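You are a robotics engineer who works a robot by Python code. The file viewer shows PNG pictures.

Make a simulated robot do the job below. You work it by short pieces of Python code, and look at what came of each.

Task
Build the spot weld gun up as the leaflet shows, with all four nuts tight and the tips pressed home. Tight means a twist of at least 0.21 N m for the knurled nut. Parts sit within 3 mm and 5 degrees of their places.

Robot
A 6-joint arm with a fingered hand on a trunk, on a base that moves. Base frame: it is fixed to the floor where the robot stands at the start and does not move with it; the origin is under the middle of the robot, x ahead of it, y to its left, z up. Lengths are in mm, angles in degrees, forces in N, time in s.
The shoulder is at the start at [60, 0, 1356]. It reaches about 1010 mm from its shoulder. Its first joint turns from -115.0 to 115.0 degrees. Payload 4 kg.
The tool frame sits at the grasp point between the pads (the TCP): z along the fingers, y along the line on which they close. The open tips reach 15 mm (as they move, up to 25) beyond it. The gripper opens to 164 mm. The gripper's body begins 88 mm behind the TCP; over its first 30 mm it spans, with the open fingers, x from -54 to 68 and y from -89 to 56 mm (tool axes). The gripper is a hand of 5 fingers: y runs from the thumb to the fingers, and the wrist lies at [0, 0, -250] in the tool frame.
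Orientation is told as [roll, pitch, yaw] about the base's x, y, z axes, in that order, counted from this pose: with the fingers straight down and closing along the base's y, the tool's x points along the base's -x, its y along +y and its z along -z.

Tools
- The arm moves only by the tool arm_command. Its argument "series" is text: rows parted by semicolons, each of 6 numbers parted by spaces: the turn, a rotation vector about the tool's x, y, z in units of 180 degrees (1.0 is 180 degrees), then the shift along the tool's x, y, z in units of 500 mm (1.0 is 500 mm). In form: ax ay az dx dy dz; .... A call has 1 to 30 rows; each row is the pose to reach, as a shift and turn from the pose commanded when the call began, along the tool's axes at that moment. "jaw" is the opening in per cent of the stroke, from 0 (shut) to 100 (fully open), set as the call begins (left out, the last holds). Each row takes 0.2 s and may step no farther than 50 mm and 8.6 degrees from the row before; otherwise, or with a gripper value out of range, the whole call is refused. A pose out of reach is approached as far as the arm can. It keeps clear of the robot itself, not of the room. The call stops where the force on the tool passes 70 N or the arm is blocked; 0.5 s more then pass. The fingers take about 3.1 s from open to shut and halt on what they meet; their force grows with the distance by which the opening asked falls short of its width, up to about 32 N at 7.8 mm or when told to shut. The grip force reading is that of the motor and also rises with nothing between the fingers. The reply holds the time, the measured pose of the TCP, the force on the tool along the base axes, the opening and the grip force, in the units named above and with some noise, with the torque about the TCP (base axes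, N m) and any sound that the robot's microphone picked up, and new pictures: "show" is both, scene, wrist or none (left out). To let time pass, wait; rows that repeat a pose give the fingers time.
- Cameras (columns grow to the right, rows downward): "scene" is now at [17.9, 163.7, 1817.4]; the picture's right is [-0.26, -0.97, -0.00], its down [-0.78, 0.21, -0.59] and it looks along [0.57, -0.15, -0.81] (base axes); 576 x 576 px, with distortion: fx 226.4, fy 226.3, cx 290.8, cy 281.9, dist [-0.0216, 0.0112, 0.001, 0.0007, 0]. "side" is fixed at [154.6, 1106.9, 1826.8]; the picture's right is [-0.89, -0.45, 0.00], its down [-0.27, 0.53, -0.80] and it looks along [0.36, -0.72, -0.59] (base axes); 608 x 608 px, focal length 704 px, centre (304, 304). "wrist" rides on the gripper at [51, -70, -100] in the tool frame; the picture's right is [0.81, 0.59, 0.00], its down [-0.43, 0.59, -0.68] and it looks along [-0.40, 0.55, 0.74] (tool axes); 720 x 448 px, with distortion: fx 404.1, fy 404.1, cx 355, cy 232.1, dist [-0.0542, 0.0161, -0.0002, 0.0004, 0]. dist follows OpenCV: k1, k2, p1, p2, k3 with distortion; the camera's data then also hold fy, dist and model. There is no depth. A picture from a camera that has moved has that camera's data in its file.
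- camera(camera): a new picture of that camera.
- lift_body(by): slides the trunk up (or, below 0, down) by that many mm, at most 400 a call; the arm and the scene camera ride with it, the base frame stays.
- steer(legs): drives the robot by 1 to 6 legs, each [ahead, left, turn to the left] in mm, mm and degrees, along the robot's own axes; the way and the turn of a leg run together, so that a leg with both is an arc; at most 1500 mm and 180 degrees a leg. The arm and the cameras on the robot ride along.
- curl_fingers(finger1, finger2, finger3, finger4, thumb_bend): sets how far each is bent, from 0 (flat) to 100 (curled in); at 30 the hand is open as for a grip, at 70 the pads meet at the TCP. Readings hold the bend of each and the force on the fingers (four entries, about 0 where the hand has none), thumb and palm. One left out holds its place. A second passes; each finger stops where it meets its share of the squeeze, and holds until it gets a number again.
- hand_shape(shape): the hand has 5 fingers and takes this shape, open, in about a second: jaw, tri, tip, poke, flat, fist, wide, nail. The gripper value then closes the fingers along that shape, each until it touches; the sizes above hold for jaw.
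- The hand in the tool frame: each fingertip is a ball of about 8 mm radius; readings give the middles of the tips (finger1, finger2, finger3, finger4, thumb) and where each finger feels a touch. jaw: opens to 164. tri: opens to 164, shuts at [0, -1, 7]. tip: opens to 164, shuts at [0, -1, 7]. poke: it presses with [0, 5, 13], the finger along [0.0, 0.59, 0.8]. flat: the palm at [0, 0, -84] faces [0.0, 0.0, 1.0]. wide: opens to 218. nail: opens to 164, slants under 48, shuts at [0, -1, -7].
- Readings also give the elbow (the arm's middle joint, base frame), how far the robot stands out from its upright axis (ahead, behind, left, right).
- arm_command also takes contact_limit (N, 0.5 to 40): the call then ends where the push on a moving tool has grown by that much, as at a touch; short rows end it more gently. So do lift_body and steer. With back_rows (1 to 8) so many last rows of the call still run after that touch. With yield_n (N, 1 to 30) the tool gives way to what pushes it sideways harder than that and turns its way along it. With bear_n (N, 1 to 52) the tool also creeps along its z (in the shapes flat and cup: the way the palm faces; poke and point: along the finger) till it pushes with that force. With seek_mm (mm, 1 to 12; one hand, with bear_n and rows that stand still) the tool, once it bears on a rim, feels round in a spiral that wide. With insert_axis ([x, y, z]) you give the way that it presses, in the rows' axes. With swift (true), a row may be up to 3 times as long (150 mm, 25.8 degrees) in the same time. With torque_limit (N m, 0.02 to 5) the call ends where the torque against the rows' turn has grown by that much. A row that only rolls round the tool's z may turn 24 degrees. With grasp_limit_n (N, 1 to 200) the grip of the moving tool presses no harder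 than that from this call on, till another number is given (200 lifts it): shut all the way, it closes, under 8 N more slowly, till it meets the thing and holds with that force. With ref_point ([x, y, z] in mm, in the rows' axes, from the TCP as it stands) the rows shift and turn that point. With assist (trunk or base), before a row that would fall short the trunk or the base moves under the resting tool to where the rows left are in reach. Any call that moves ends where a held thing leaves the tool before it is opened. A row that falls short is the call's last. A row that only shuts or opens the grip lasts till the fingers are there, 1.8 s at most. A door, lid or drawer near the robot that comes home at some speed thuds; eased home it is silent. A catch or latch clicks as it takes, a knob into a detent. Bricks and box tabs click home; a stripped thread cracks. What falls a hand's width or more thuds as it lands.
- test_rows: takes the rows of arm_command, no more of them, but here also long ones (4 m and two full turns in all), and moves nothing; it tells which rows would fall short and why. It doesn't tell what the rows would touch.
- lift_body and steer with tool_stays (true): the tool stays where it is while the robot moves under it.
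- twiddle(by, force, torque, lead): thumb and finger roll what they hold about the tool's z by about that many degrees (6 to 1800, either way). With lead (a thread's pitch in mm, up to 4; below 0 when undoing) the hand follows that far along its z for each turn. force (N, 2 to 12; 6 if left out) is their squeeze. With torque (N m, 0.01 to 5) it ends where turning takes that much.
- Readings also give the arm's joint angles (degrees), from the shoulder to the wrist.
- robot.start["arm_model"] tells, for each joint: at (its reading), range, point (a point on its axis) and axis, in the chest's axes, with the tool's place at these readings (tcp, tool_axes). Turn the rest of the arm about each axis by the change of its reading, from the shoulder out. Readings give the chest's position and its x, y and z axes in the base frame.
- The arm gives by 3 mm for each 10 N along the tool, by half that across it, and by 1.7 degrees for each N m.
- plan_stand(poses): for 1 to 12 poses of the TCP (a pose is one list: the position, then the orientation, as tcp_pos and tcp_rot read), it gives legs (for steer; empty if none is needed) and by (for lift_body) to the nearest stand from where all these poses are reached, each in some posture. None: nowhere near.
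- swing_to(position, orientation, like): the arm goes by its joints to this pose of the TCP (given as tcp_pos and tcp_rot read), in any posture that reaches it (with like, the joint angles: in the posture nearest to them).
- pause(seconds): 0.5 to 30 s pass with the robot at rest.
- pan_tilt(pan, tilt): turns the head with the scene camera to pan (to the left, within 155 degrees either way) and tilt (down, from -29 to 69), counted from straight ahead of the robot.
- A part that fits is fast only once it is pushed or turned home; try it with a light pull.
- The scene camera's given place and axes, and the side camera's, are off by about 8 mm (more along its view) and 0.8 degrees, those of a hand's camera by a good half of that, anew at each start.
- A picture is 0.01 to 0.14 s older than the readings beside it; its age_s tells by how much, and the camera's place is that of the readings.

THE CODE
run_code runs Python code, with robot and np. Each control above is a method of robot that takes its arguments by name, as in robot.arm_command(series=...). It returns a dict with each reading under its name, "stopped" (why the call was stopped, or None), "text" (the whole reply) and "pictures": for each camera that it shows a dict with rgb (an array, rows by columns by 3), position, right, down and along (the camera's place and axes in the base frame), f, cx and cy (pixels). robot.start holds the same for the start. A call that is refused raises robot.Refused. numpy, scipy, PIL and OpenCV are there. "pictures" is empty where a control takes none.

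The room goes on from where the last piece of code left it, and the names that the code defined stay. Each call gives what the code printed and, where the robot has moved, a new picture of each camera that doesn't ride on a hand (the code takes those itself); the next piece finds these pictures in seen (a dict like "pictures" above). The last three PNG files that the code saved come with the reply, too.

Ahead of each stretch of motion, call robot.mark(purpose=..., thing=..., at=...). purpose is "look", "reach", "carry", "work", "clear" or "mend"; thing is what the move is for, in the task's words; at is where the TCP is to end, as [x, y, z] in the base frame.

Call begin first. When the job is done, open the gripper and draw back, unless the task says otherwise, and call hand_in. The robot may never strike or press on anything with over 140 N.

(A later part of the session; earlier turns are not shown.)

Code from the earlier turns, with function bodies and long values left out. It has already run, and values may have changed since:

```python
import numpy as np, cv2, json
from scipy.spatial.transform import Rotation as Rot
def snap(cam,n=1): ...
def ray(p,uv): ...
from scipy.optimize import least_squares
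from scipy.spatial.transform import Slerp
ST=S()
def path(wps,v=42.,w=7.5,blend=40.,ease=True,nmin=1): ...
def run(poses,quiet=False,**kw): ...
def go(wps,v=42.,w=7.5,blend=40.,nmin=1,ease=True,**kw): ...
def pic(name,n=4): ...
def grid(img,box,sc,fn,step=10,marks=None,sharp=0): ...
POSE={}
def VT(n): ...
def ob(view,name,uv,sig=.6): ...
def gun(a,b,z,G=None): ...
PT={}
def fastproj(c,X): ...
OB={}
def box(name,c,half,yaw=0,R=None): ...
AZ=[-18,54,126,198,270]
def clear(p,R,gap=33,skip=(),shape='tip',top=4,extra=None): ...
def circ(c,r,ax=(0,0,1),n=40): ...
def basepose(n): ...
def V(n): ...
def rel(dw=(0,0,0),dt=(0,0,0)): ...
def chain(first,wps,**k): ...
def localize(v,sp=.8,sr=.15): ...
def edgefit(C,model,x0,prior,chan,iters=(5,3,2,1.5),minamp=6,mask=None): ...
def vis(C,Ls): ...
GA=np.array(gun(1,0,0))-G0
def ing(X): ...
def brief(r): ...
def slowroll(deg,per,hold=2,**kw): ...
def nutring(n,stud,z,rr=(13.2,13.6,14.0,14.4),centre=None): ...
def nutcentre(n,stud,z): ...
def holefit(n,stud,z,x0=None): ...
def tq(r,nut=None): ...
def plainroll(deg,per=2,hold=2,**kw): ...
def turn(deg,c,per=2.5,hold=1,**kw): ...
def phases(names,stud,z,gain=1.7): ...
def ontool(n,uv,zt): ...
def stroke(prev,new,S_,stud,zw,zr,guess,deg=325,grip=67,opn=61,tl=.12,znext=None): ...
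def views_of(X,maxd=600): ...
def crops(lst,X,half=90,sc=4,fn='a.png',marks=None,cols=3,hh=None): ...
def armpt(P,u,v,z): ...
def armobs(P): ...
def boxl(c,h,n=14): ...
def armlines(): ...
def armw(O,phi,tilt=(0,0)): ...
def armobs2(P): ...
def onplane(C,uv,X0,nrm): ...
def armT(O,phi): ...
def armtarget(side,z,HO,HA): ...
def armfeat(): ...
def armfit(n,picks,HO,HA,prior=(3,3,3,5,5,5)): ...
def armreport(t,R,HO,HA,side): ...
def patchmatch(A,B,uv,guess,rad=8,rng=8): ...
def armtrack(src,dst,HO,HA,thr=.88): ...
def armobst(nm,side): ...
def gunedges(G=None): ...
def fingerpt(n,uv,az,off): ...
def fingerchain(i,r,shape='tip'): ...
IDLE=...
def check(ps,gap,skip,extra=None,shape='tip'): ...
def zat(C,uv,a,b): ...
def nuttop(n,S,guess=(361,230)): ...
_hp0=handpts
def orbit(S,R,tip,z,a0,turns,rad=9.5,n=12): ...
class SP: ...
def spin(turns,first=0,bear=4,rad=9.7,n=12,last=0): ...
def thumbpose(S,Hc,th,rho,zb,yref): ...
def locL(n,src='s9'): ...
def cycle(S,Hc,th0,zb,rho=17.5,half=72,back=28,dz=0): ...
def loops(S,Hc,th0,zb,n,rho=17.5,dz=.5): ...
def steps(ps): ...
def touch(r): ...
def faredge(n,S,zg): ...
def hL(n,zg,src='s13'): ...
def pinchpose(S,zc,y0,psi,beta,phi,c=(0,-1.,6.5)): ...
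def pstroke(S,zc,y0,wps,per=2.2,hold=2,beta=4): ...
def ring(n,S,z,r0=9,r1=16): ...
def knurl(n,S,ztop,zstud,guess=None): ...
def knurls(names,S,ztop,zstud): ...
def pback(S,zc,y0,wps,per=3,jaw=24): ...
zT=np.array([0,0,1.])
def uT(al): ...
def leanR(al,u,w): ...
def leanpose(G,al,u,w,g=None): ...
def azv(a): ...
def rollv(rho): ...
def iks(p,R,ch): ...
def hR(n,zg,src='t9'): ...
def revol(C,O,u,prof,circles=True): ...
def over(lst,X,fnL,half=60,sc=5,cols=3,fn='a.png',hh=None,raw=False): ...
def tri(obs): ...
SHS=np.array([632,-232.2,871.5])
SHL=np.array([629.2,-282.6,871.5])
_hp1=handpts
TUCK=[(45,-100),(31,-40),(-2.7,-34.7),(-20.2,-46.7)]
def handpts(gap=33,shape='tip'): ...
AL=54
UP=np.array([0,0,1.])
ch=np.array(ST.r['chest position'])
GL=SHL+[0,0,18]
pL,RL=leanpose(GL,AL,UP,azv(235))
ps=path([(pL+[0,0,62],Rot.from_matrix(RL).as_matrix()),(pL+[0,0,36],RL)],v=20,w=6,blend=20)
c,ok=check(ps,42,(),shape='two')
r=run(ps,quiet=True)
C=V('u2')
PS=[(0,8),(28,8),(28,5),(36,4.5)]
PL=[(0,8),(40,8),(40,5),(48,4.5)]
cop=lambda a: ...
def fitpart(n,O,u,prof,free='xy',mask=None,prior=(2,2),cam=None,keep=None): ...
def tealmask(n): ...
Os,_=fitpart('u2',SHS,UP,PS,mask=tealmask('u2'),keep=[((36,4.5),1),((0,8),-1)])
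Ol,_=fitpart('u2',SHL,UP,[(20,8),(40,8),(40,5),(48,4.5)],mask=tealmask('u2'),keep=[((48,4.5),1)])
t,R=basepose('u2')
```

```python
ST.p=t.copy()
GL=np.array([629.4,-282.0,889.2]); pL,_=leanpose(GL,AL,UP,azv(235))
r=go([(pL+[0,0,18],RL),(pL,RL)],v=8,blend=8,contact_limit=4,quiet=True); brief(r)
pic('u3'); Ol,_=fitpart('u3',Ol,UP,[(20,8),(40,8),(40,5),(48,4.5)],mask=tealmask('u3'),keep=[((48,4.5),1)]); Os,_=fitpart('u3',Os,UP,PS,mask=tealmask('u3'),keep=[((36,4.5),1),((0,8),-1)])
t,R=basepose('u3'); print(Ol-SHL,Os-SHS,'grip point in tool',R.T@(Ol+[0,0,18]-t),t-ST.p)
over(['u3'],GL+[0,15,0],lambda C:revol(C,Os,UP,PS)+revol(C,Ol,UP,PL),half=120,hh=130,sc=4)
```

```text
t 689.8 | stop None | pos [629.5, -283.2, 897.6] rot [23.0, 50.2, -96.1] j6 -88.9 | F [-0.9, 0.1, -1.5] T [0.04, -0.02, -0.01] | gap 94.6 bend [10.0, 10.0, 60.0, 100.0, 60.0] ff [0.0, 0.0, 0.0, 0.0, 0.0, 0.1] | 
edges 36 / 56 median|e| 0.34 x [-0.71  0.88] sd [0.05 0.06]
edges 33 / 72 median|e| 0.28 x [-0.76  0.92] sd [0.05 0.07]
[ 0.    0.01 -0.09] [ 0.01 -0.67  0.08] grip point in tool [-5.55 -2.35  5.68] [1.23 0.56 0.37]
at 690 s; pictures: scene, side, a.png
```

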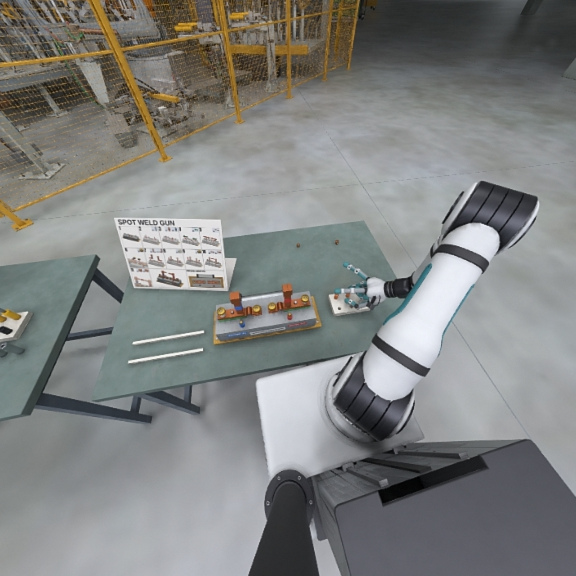

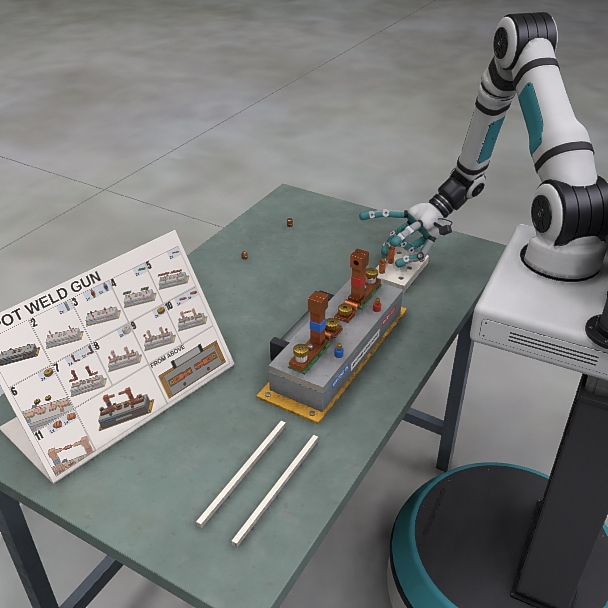

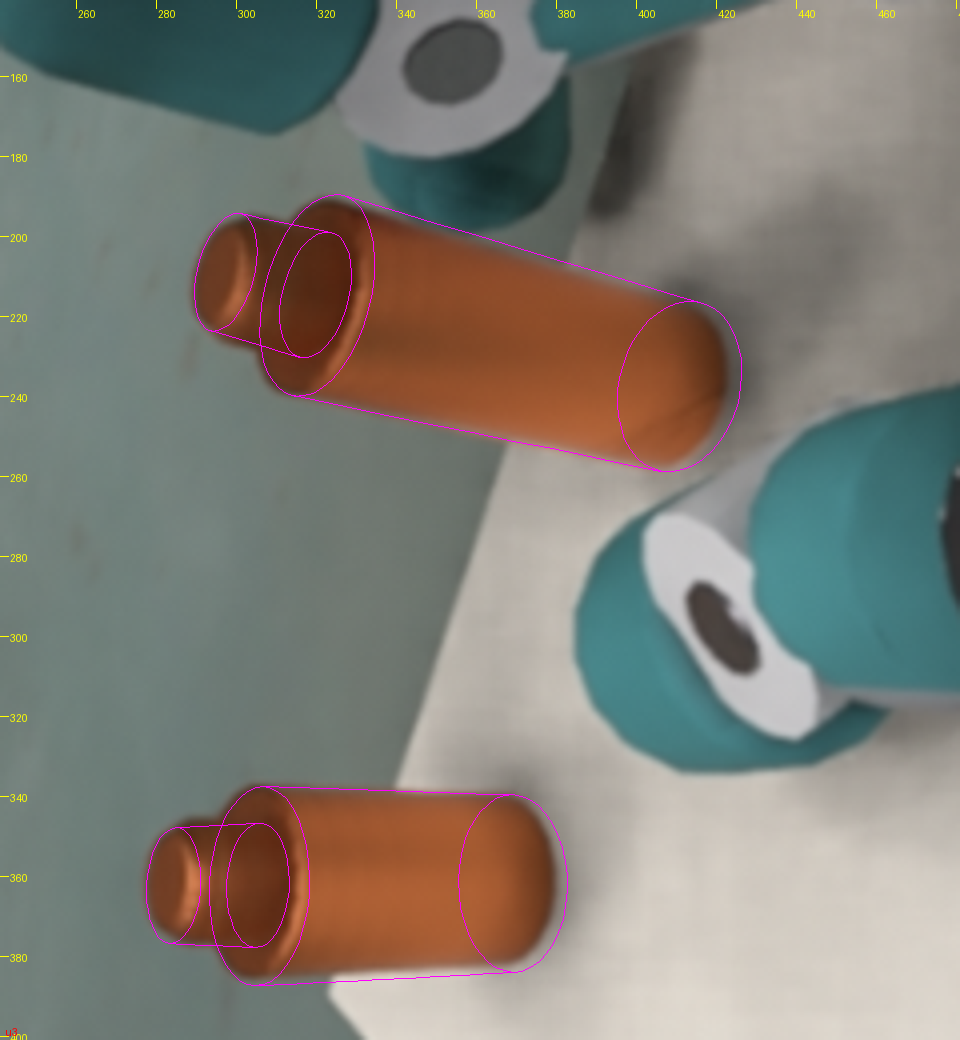

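```python
dd=R@(R.T@(Ol+[0,0,18]-t)-np.array([-4.4,-1.4,7.0])); print(dd)
r=run([(rel(dw=dd),RL)]*2,quiet=True,grasp_limit_n=200); brief(r)
pic('u4')
r=robot.curl_fingers(finger3=68,thumb_bend=68); ST.r=r; brief(r); print(r['fingertips'],touch(r),r['gripper_force'])
pic('u5')
over(['u4','u5'],GL,lambda C:revol(C,Ol,UP,PL),half=110,hh=90,sc=3.2,cols=2)
```

```text
[-1.53 -1.23 -0.34]
t 690.5 | stop None | pos [626.5, -285.1, 897.2] rot [23.0, 50.2, -96.1] j6 -88.9 | F [0.0, 0.3, -0.3] T [-0.01, 0.04, 0.0] | gap 94.6 bend [10.0, 10.0, 60.0, 100.0, 60.0] ff [0.0, 0.0, 0.0, 0.1, 0.0, 0.0] | 
t 691.8 | stop None | pos [626.6, -285.0, 897.0] rot [23.0, 50.2, -96.1] j6 -88.9 | F [0.08, -0.09, 0.14] T [-0.03, -0.01, 0.0] | gap 96.7 bend [10.0, 10.0, 67.0, 100.0, 68.0] ff [0.0, 0.0, 7.5, 0.1, 7.9, 0.0] | 
[[107.9, -34.4, -8.3], [66.3, 92.7, -8.2], [-6.8, 11.8, 7.8], [19.5, 5.3, -46.7], [-0.2, -14.0, 7.7]] [-, -, [-6.2, 5.5, 8.3], -, [-1.2, -8.9, 7.1]] 8.5
at 692 s; pictures: scene, side, a.png
```

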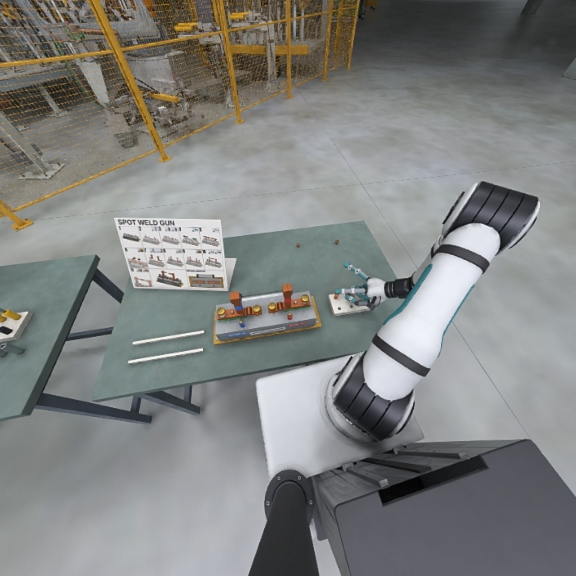

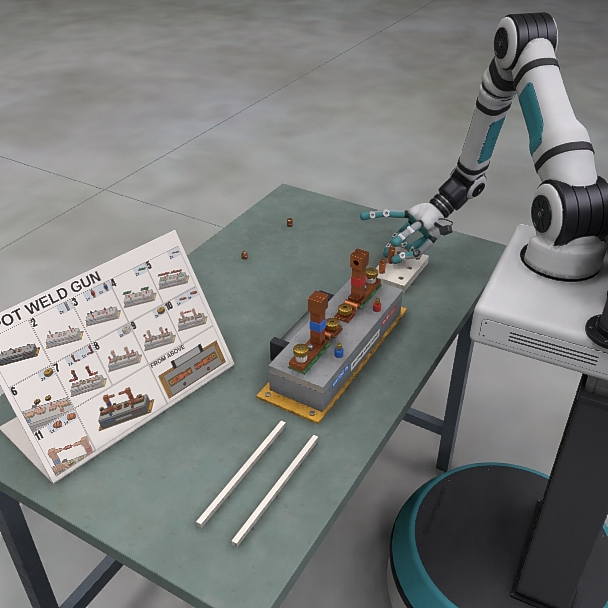

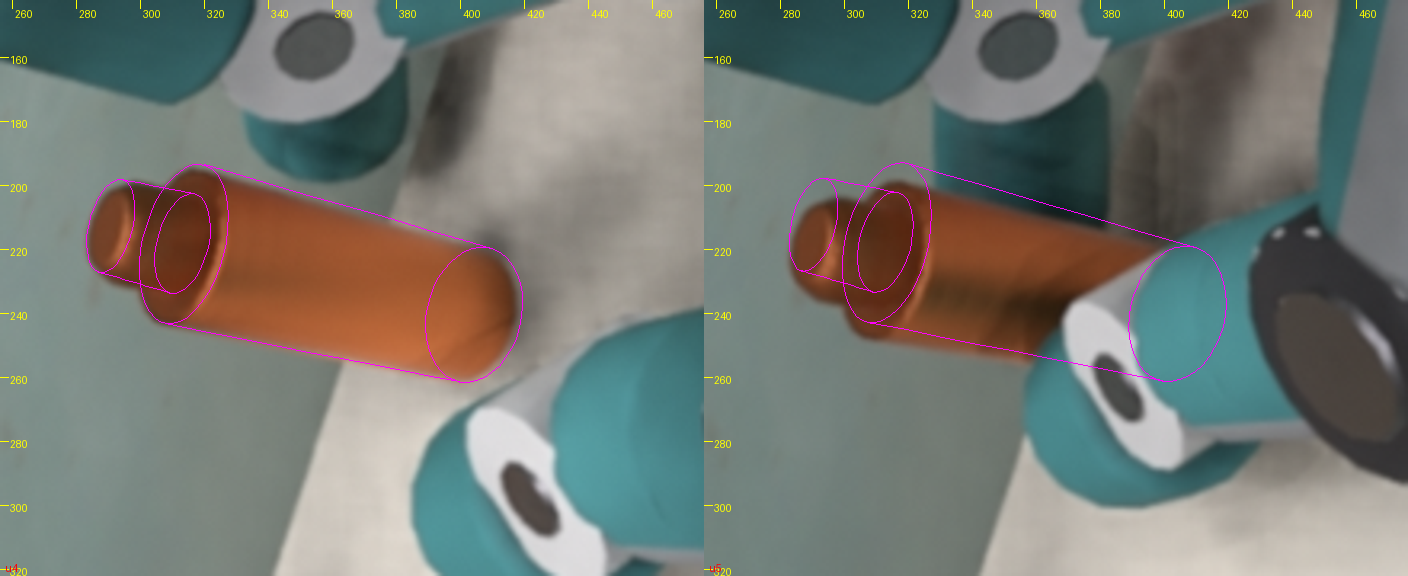

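```python
robot.mark(purpose='carry',thing='long shank',at=gun(-53,0,117).tolist())
ps=chain(path([(rel(dw=(0,0,16)),RL)],v=4,ease=False),[(rel(dw=(0,0,45)),RL)],v=10,ease=False)
r=run(ps,contact_limit=6,quiet=True); brief(r); print(r['fingertips'],touch(r))
pic('u6'); S6=snap('side',4); N6=snap('scene',4)
t,R=basepose('u6')
grid(V('u6')['rgb'],(240,130,520,330),4,'a.png',step=20)
u=fastproj(S6,t)[0]; grid(S6['rgb'],(int(u[0])-45,int(u[1])-35,int(u[0])+45,int(u[1])+45),9,'b.png',step=10)
```

```text
t 694.1 | stop None | pos [627.1, -284.1, 942.8] rot [23.2, 50.5, -96.2] j6 -84.5 | F [0.1, -0.6, -1.1] T [0.0, 0.02, 0.03] | gap 96.8 bend [10.0, 10.0, 66.0, 100.0, 67.0] ff [0.0, 0.0, 9.4, 0.0, 9.2, 0.0] | 
[[107.9, -34.4, -8.3], [66.3, 92.7, -8.2], [-6.8, 11.8, 7.8], [19.5, 5.3, -46.7], [0.2, -12.5, 7.1]] [-, -, [-7.1, 6.7, 8.0], -, [-1.4, -7.8, 6.6]]
at 694 s; pictures: scene, side, a.png, b.png
```

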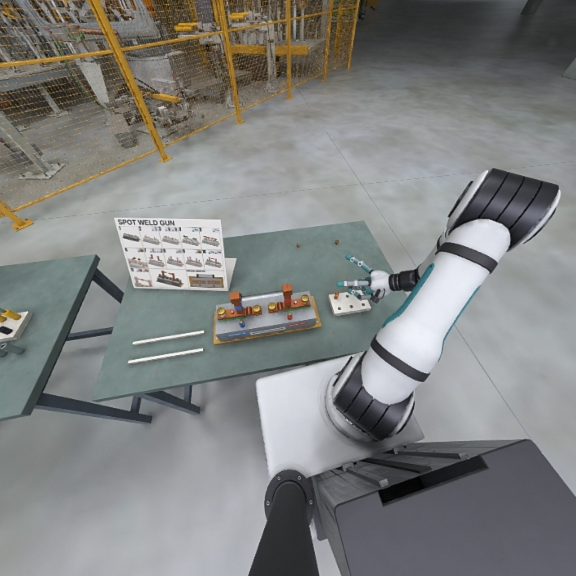

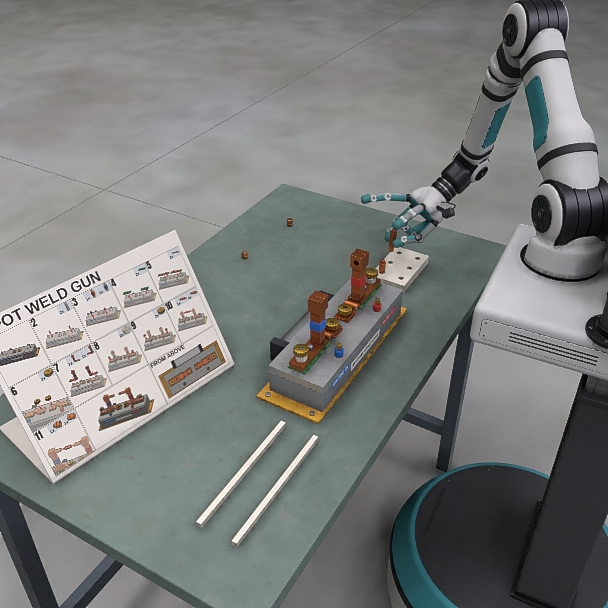

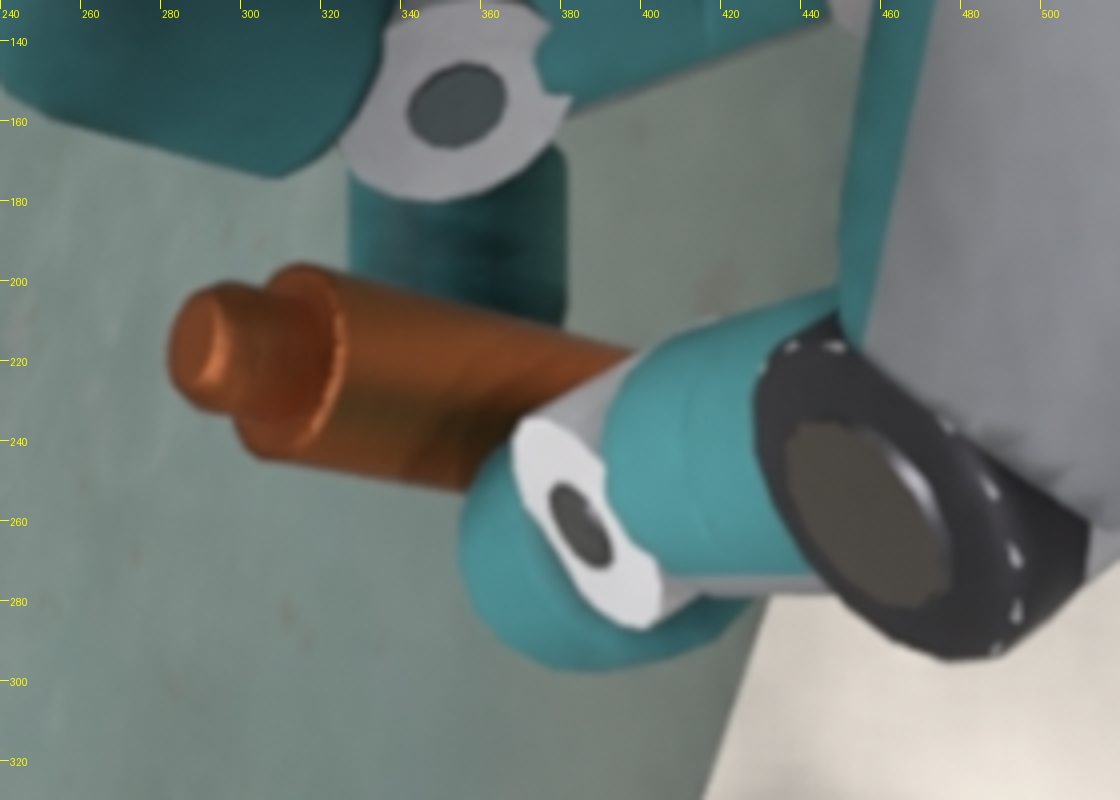

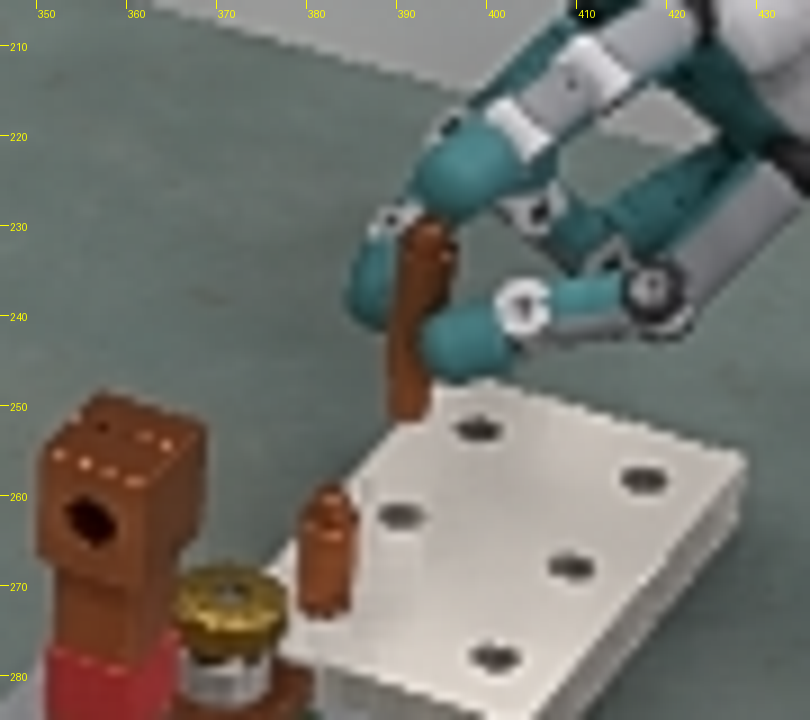

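```python
t4_,R4_=basepose('u4'); Ot=R4_.T@(Ol-t4_); ut=R4_.T@UP
PLv=[(20,8),(39.6,8),(39.6,5),(46,5),(47.8,3.8)]
def inhand(n,Ot,ut,prof,keep,prior=(2,2,.3,4,1.)):
    return fitpart(n,Ot,ut,prof,mask=tealmask(n),keep=keep,prior=prior,cam=VT(n))
KL=[((47.8,3.8),1),((39.6,8),-1)]
O4,u4_=inhand('u4',Ot,ut,PLv,KL,prior=(2,2,.3,.3,.3))
O6,u6_=inhand('u6',O4,u4_,PLv,KL); O6,u6_=inhand('u6',O6,u6_,PLv,KL)
print(O4+u4_*18,u4_,'|',O6+u6_*18,u6_,np.degrees(np.arccos(u6_@u4_)),'u.g',u6_@azv(108))
C=VT('u6'); grid(C['rgb'],(240,160,460,300),5,'a.png',step=20,marks=vis(C,revol(C,O6,u6_,[(-10,5.5),(1,6),(1,8)]+PLv)))
def partpose(E,u,w,Oh,uh):
    "TCP pose that puts the held part's point Oh at E with its axis uh along u, the wrist standing off toward w"
    u=np.array(u,float);u/=np.linalg.norm(u); w=np.array(w,float); w=w-u*(w@u); w/=np.linalg.norm(w)
    a=uh/np.linalg.norm(uh); b=-zT-a*(-zT@a); b/=np.linalg.norm(b)
    R=np.c_[u,w,np.cross(u,w)]@np.c_[a,b,np.cross(a,b)].T; return np.array(E,float)-R@Oh,R
def heldpts(Oh,uh,s0,s1,r_=8): return np.array([np.r_[Oh+uh*s,r_] for s in np.linspace(s0+r_*.7,s1-r_*.7,8)])
SKR=gun(-71.2,0,110); SKL=gun(71.2,0,110); wR=rollv(-12)
pA,RA=partpose(SKR+GA*28+wR*38,GA,wR,O6,u6_)
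for k in('shL','shL2'): OB.pop(k,None)
mid=Slerp([0,1],Rot.from_matrix([ST.R,RA]))
ps=path([([625,-262,1040],mid(.12).as_matrix()),([612,-120,1135],mid(.6).as_matrix()),(pA+[0,-3,55],RA),(pA,RA)],v=32,w=6.5,blend=50)
print(check(ps,12,(),extra=heldpts(O6,u6_,-12,48),shape='two'))
```

```text
edges 70 / 92 median|e| 0.11 x [ 0.45 -1.28  3.25  0.07  0.09] sd [0.11 0.24 0.53 0.15 0.31]
edges 73 / 92 median|e| 0.12 x [-0.22  1.95  0.15  0.78 -4.36] sd [0.14 0.21 0.33 0.2  0.57]
edges 72 / 92 median|e| 0.12 x [-0.05  0.04  0.11  0.07 -0.25] sd [0.14 0.19 0.3  0.19 0.45]
[-4.21  1.56 10.09] [ 0.77  0.25 -0.59] | [-2.81  1.01  8.38] [ 0.77  0.17 -0.61] 4.683743065120107 u.g -0.07235702417349396
18 rows [(23.5, 'aRhead', 'held', 17), (29.3, 'aLhead', 'f1', 17), (35.0, 'holder', 'held', 0), (35.7, 'aLpost', 'f1', 17), (36.2, 'shS', 'held', 0)] | ik True min [-42. -14.   0. 118. -36.  39. -83.] max [ 51.  37.   0. 138.  60.  75.  57.]
(23.5, True)
at 694 s; pictures: a.png
```

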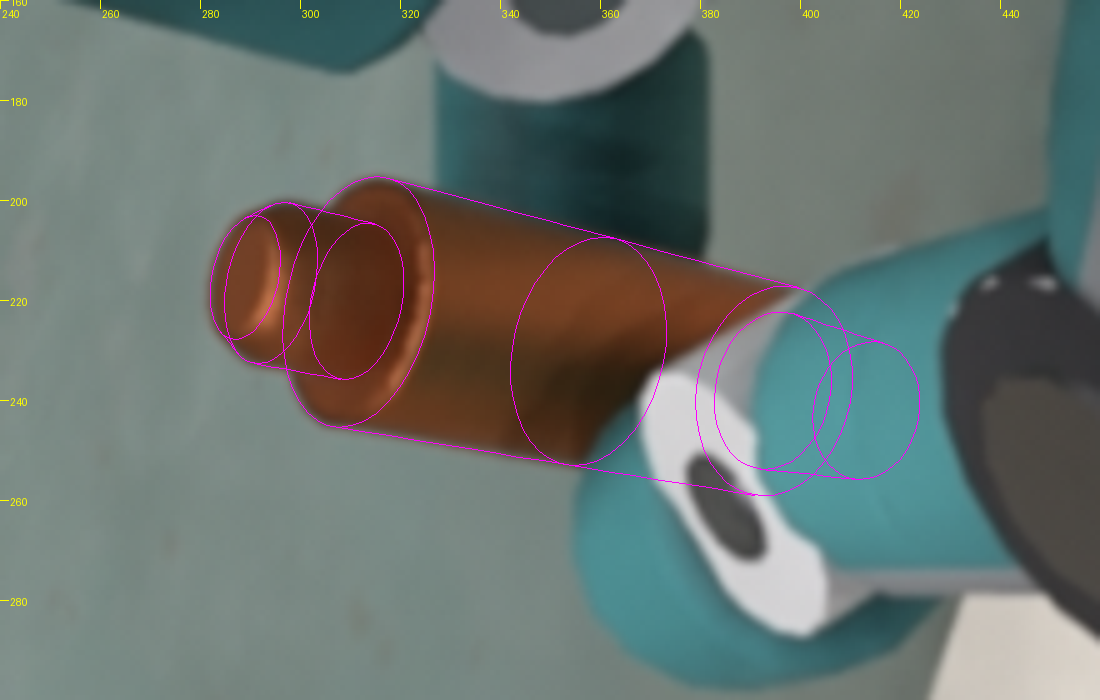

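```python
def inhand(n,Gt,ut,sg,prof,keep,prior=(2,3,4,2.,.3),dr0=0,cam=None):
    "Gt: a point of the axis (depth kept) at the part's coordinate sg; fits side shift, axial shift, two tilts, and an edge bias"
    C=cam or VT(n); u=np.array(ut,float); v=np.array(Gt)-C['position']; e1=np.cross(u,v); e1/=np.linalg.norm(e1); e2=np.cross(e1,u)
    def pose(x):
        uu=u+e1*np.radians(x[2])+e2*np.radians(x[3]); uu/=np.linalg.norm(uu); return Gt+e1*x[0]+uu*(x[1]-sg),uu
    def model(x):
        Oo,uu=pose(x); dr=dr0+x[4]; L=revol(C,Oo,uu,[(s,r_+dr) for s,r_ in prof],circles=False)
        for (s,r_),sn in keep:
            c=Oo+uu*s; a=np.radians(np.linspace(-75,75,16)); f=np.cross(e1,uu); f*=np.sign(f@v); L.append(c+(r_+dr)*(sn*np.cos(a)[:,None]*f+np.sin(a)[:,None]*e1))
        return L
    x=edgefit(C,model,np.zeros(5),prior,cop,mask=tealmask(n),minamp=10,iters=(3,2,1.5,1.5)); return pose(x)+(dr0+x[4],)
O4,u4_,dr=inhand('u4',Ot+ut*18,ut,18,PLv,KL,prior=(2,3,3,3,.5)); print(O4+u4_*18,u4_,dr)
mid=np.array([-3.7,-1.0,7.4])
O6,u6_,dr6=inhand('u6',mid,u4_,18,PLv,KL,prior=(2,3,4,3,.2),dr0=dr); print(O6+u6_*18,u6_,dr6,np.degrees(np.arccos(u6_@ut)),'u.g',u6_@azv(108))
O5,u5_,dr5=inhand('u5',mid,u4_,18,PLv,KL,prior=(2,3,4,3,.2),dr0=dr); print(O5+u5_*18,u5_,dr5,np.degrees(np.arccos(u5_@ut)),'u.g',u5_@azv(108))
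```

```text
edges 69 / 92 median|e| 0.13 x [ 0.32  0.73  0.04 -1.25 -0.19] sd [0.07 0.37 0.18 1.51 0.04]
[-3.02 -0.77  7.23] [ 0.77  0.23 -0.6 ] -0.18589966013504797
edges 70 / 92 median|e| 0.28 x [ 0.26  1.81  0.99 -2.79  0.02] sd [0.1  0.27 0.23 0.84 0.05]
[-2.14 -0.79  6.45] [ 0.77  0.18 -0.61] -0.16168458038486253 4.168721521151446 u.g -0.06554686024066146
edges 68 / 92 median|e| 0.27 x [ 0.94  1.14  1.43 -2.68  0.05] sd [0.08 0.26 0.2  0.83 0.04]
[-2.23 -1.22  7.31] [ 0.77  0.18 -0.61] -0.14061553716047137 4.200606210120022 u.g -0.06889930061416198
at 694 s; pictures: none, as the robot has not moved
```

```python
pA,RA=partpose(SKR+GA*26+wR*38,GA,wR,O6,u6_)
sl=Slerp([0,1],Rot.from_matrix([ST.R,RA]))
ps=path([([630,-262,1035],sl(.12).as_matrix()),([622,-120,1120],sl(.6).as_matrix()),(pA+[0,-3,45],RA),(pA,RA)],v=30,w=6,blend=50)
c,ok=check(ps,12,(),extra=heldpts(O6,u6_,-12,48),shape='two'); assert c>12 and ok
r=run(ps,quiet=True); brief(r); print(r['fingertips'],touch(r),r['joint angles'])
pic('u7'); C=V('u7')
def headlines(s):
    a0,a1=s*71.2,s*100.6; L=[circ(gun(a0,0,110),6.6,GA)]
    for a in(a0,a1): L.append(np.concatenate([np.linspace(gun(a,b0,z0),gun(a,b1,z1),8) for (b0,z0),(b1,z1) in[((-14,95),(14,95)),((14,95),(14,125)),((14,125),(-14,125)),((-14,125),(-14,95))]]))
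    L+=[np.linspace(gun(a0,b,z),gun(a1,b,z),8) for b in(-14,14) for z in(95,125)]; return L
grid(C['rgb'],(0,0,720,448),2,'a.png',step=40,marks=vis(C,headlines(-1))+[fastproj(C,PT[k]) for k in ['fitRedtop','dowRtop','nutRtop','nutLtop','studR2']])
```

```text
19 rows [(22.2, 'aRhead', 'held', 18), (28.1, 'aLhead', 'f1', 18), (35.3, 'aLpost', 'f1', 18), (35.9, 'holder', 'held', 0), (36.7, 'shS', 'held', 0)] | ik True min [-41. -11.   0. 119. -36.  37. -83.] max [ 51.  37.   0. 137.  60.  72.  56.]
t 698.8 | stop None | pos [604.1, 36.7, 1076.0] rot [4.9, -38.8, -86.2] j6 55.8 | F [0.0, -0.6, -1.0] T [-0.02, 0.0, -0.01] | gap 96.8 bend [10.0, 10.0, 67.0, 100.0, 67.0] ff [0.0, 0.1, 8.7, 0.1, 8.9, 0.0] | 
[[107.9, -34.4, -8.3], [66.3, 92.7, -8.2], [-6.8, 11.8, 7.8], [19.5, 5.3, -46.7], [0.1, -13.4, 5.8]] [-, -, [-6.1, 7.6, 7.9], -, [-0.8, -7.8, 7.0]] [-40.5, 15.9, 0.0, 119.8, -35.7, 69.9, 55.8]
at 699 s; pictures: scene, side, a.png
```

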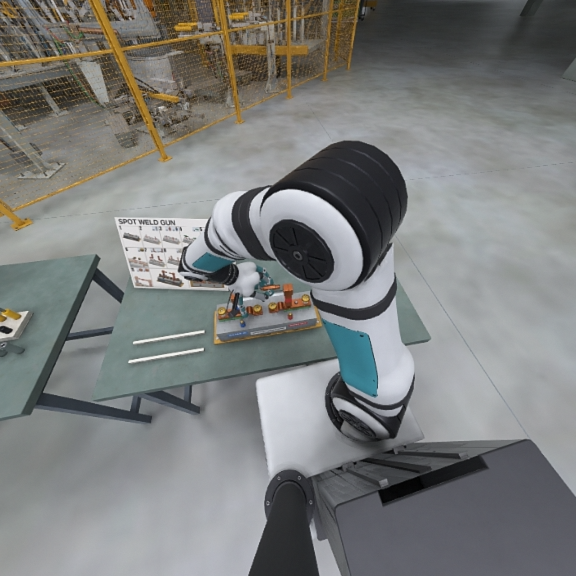

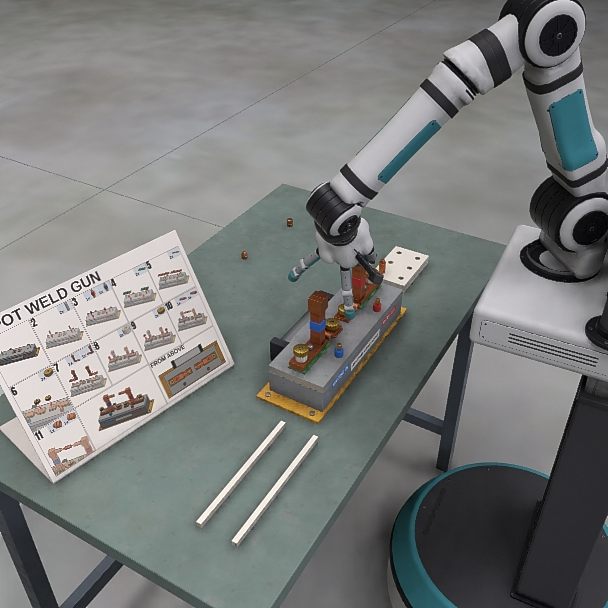

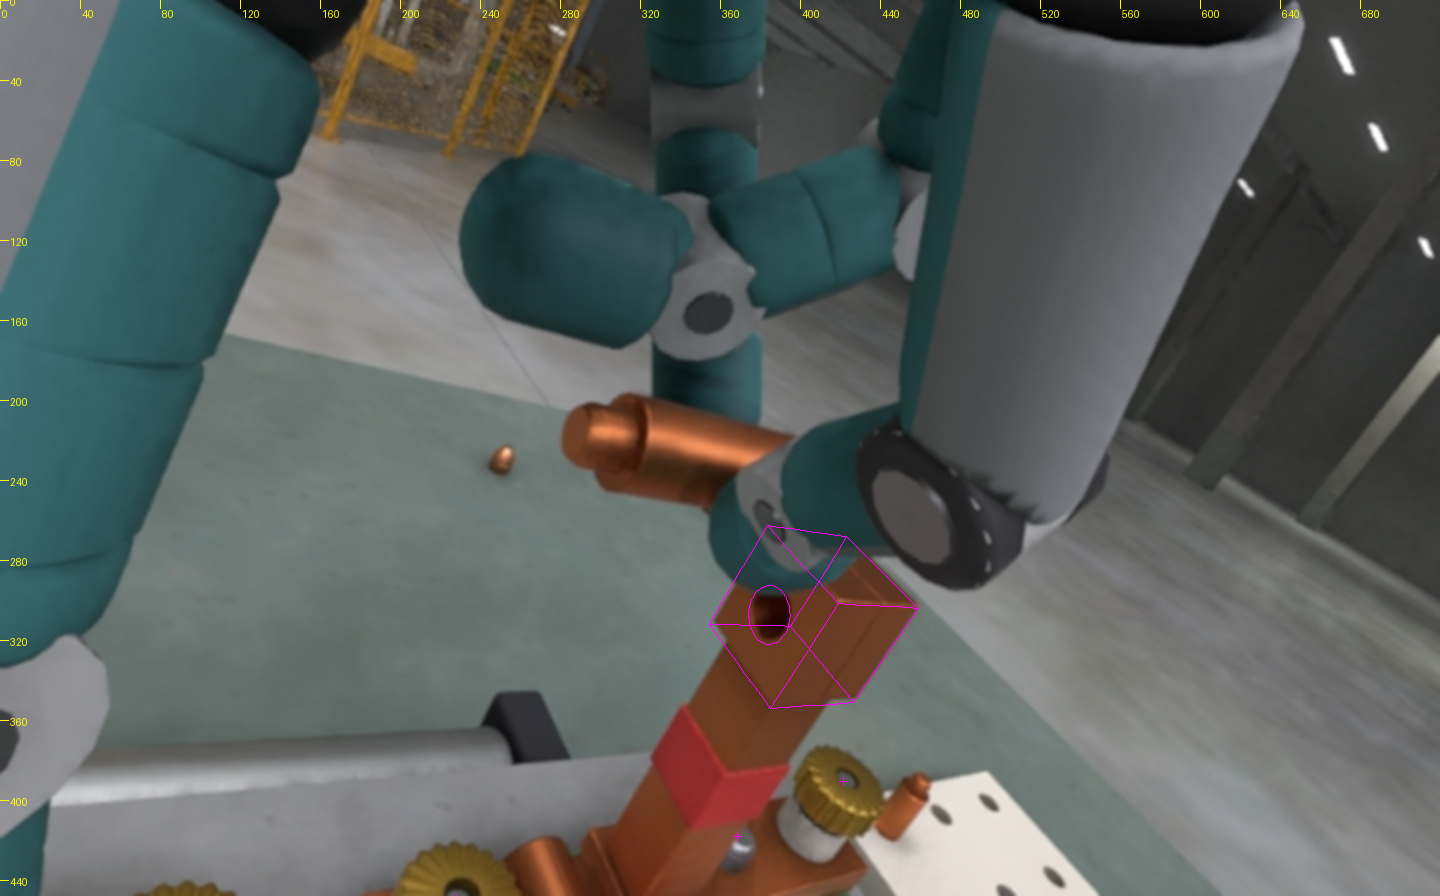

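```python
grid(C['rgb'],(330,260,490,448),5,'a.png',step=10,marks=[fastproj(C,PT[k]) for k in ['dowRtop','studR2','shStop']]+vis(C,[circ(SKR,6.6,GA)]))
def faceviews(X,nrm,maxd=330):
    out=[]
    for d,n,uv,loc in views_of(X,maxd):
        v=V(n)['position']-X; c=v@nrm/np.linalg.norm(v)
        if c>.25 and n[0] in 'pqrstu': out.append((n,d,uv,round(c,2),loc))
    return out
print(faceviews(SKR,GA)); print(faceviews(SKL,-GA))
```

```text
[('u7', 184, [384.0, 307.0], np.float64(0.71), False)]
[('p7', 126, [397.0, 272.0], np.float64(0.45), True), ('p6', 141, [393.0, 306.0], np.float64(0.41), True), ('p5', 149, [392.0, 331.0], np.float64(0.37), True), ('p4', 153, [395.0, 320.0], np.float64(0.4), True)]
at 699 s; pictures: a.png
```

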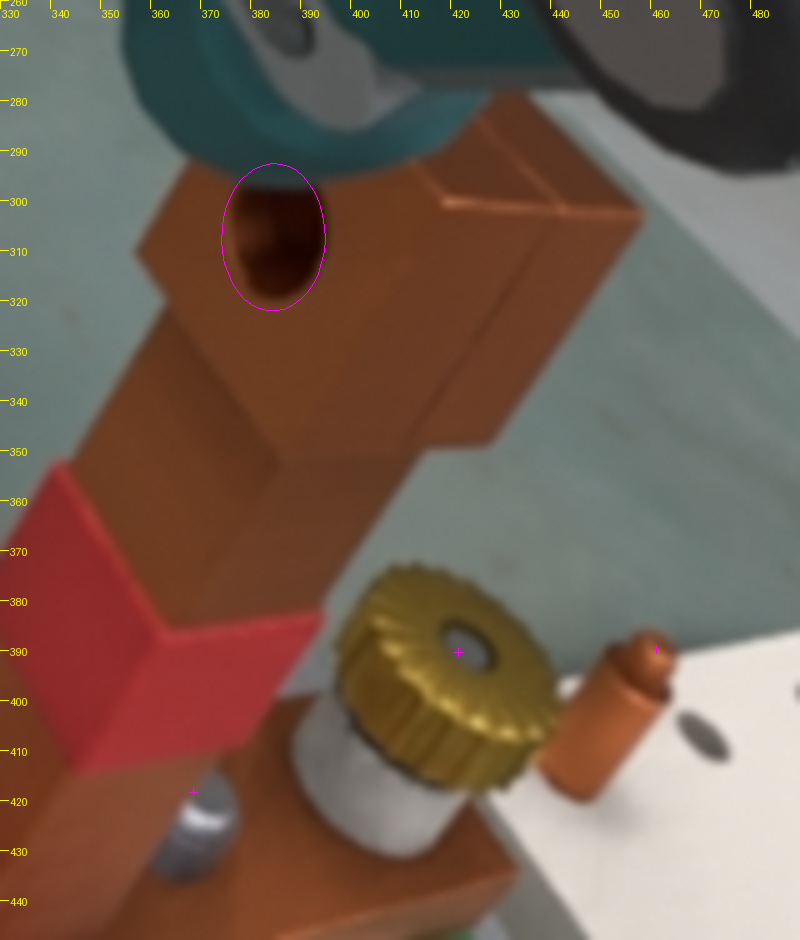

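```python
ob('u7','studR2',(423.3,390.3),.4); ob('u7','dowRtop',(371,419),.8); ob('u7','shStop',(460.5,389),1.2)
t,R=localize('u7'); print(t-ST.p)
picks=[('u7',(0,1,0),(357,310)),('u7',(0,0,1),(419,300.3)),('u7',(0,0,0),(386.5,351.5)),('u7',(1,0,1),(459.5,302.8)),('u7',(1,0,0),(428,348.5)),
       ('t9',(1,0,0),(270,76)),('t9',(1,1,0),(335.7,40)),('t9',(0,0,0),(212,45.3))]
def hc(x,k,s=-1): return gun(s*(x[0]+k[0]*x[3]),x[1]+(k[1]-.5)*x[4],x[2]+(k[2]-.5)*x[5])
x0=np.array([71.2,0,110,29.4,28,30])
f=lambda x:np.r_[np.concatenate([(fastproj(V(n),hc(x,k))[0]-uv)/.7 for n,k,uv in picks]),(x-x0)/np.array([2,2,2,1.5,1.5,1.5])]
s=least_squares(f,x0); HRx=s.x; print(s.x,(s.fun[:16]*.7).round(1))
C=V('u7'); X=onplane(C,(385.6,306.3),gun(-HRx[0],0,0),GA); print('socket',ing(X)-ing(gun(0,0,0)))
O7,u7_,dr7=inhand('u7',O6+u6_*18,u6_,18,PLv,KL,prior=(2,3,4,2,.2),dr0=dr6); print(O7+u7_*18,u7_,np.degrees(np.arccos(u7_@u6_)))
SK=gun(-HRx[0],HRx[1],HRx[2])
grid(C['rgb'],(340,270,470,370),9,'a.png',step=10,marks=[fastproj(C,hc(HRx,k)) for k in[(0,1,0),(0,0,1),(0,0,0),(1,0,1),(1,0,0)]]+vis(C,[circ(SK,6,GA)]))
Ct=VT('u7'); grid(Ct['rgb'],(240,160,460,300),5,'b.png',step=20,marks=vis(Ct,revol(Ct,O7,u7_,[(-10,5.5),(1,6),(1,8)]+PLv)))
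```

```text
u7 corr [ 0.54  0.64 -0.37  0.06 -0.03 -0.05] res {'studR2': [-0.1, 0.1], 'dowRtop': [-0.6, -0.7], 'shStop': [1.8, 0.6]}
  pose [ 605.     38.24 1075.41] [  4.96 -38.69 -86.19]
[ 0.28 -0.    1.57]
[ 70.81   0.39 110.21  29.1   27.6   29.75] [-0.9  1.2  1.   0.5 -0.   1.4  0.   0.1 -0.4  1.4  0.8 -2.9  0.7  0.5 -0.  -0.1]
socket [-70.81   0.46 110.23]
edges 71 / 92 median|e| 0.14 x [ 0.2  -0.67  0.44  4.75  0.07] sd [0.07 0.18 0.2  0.77 0.04]
[-2.54 -1.05  6.95] [ 0.79  0.25 -0.57] 4.763847602252898
at 699 s; pictures: a.png, b.png
```

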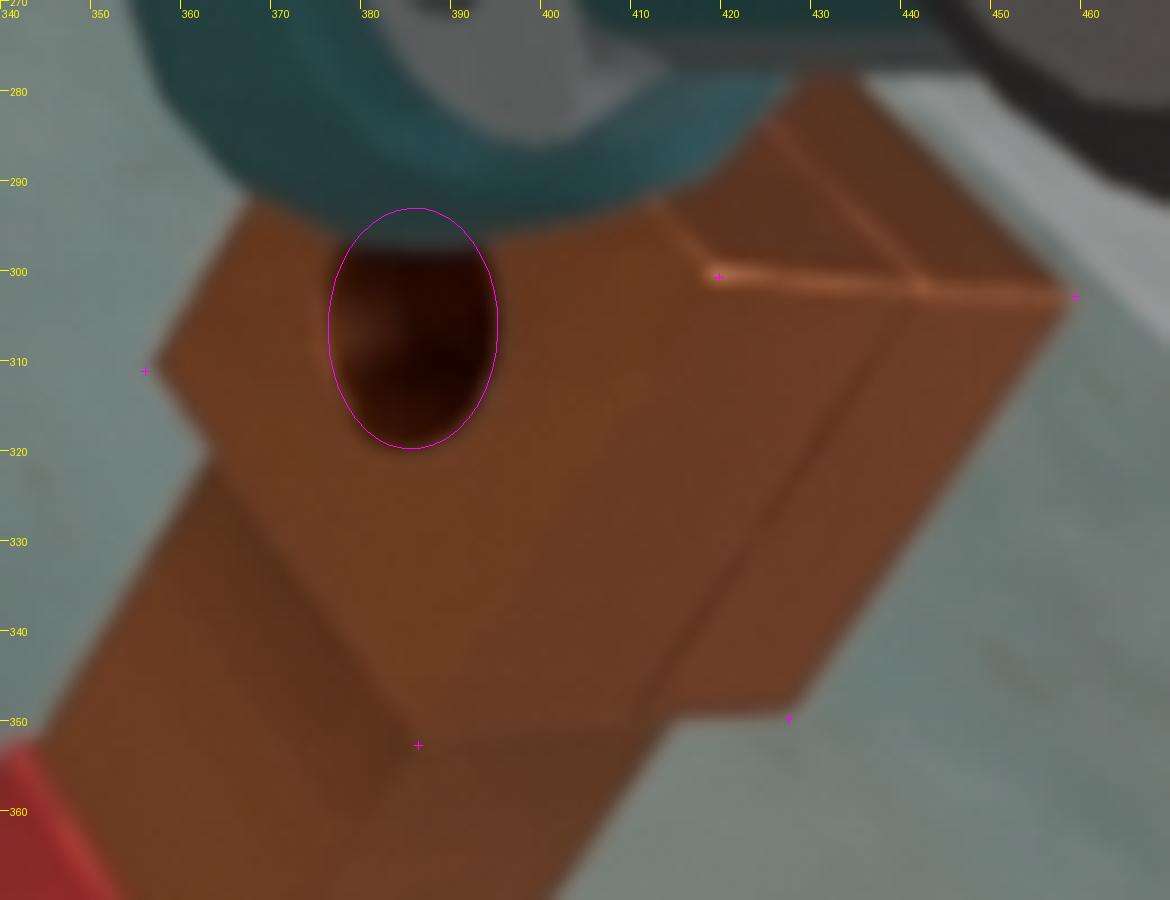

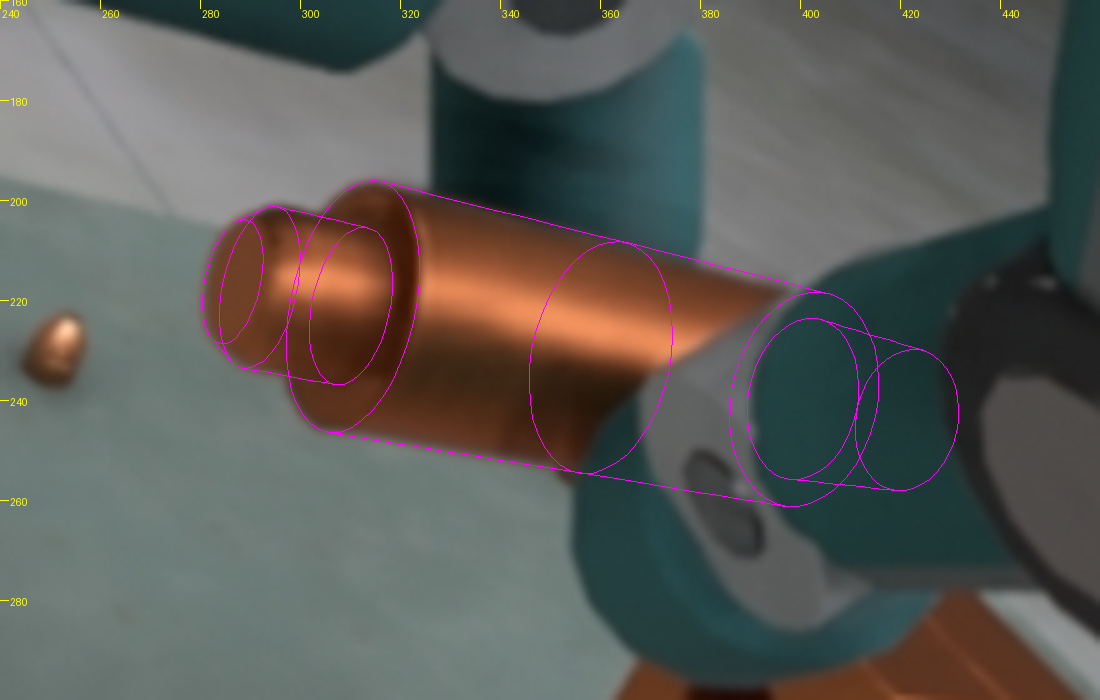

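```python
def tiltcam(ut,Gt,deg):
    C=VT('u7'); v=Gt-C['position']; e1=np.cross(ut,v); e1/=np.linalg.norm(e1); e2=np.cross(e1,ut); uu=ut+e2*np.radians(deg); return uu/np.linalg.norm(uu)
mid=np.array([-3.6,-1.0,7.1])
O7,u7_,dr7=inhand('u7',mid,tiltcam(ut,mid,-1.3),18,PLv,KL,prior=(2,3,4,.05,.2),dr0=dr6); print(O7+u7_*18,u7_,u7_@azv(108))
for i,k in enumerate([(0,1,0),(0,0,1),(0,0,0),(1,0,1),(1,0,0)]):
    nm='hR%d%d%d'%k; uv=[p[2] for p in picks if p[0]=='u7' and p[1]==k][0]; o,d=ray(V('u7'),uv); d=d/np.linalg.norm(d); PT[nm]=o+d*((hc(HRx,k)-o)@d); ob('u7',nm,uv,.6)
SKR=gun(-70.8,.42,110.2)
Rerr=POSE['u7'][1]@ST.R.T; print(np.degrees(Rot.from_matrix(Rerr).as_rotvec()))
ST.p=POSE['u7'][0].copy()
pB,RB=partpose(SKR+GA*16,GA,wR,O7,u7_)
ps=path([(pB+GA*6+wR*8,RB),(pB,RB)],v=10,w=2,blend=10)
c,ok=check(ps,12,(),extra=heldpts(O7,u7_,-10,48),shape='two')
r=run(ps,quiet=True,contact_limit=3); brief(r)
pic('u8'); C=V('u8')
grid(C['rgb'],(240,130,560,448),3.4,'a.png',step=20,marks=[fastproj(C,PT[k]) for k in PT if k[:2]=='hR' or k in('dowRtop','studR2','nutRtop','shStop')]+vis(C,[circ(SKR,6,GA)]))
```

```text
edges 69 / 92 median|e| 0.27 x [0.56 1.38 1.51 0.01 0.01] sd [0.09 0.05 0.21 0.05 0.03]
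[-2.16 -0.95  6.65] [ 0.78  0.22 -0.58] -0.03333617748570974
[ 0.38 -0.08 -0.22]
6 rows [(3.7, 'aRhead', 'held', 5), (13.5, 'aRpost', 'held', 5), (21.0, 'aLhead', 'f1', 5), (28.0, 'fitBg2', 'f1', 5), (31.2, 'aLpost', 'f1', 3)] | ik True min [-41.  17.   0. 120. -38.  63.  55.] max [-39.  19.   0. 122. -36.  69.  56.]
t 700.9 | stop None | pos [611.1, 29.2, 1037.8] rot [3.2, -37.0, -82.8] j6 55.0 | F [-0.5, -0.9, -0.4] T [0.03, 0.03, -0.01] | gap 96.8 bend [10.0, 10.0, 67.0, 100.0, 67.0] ff [0.0, 0.0, 8.7, 0.1, 8.8, 0.0] |
at 701 s; pictures: scene, side, a.png
```

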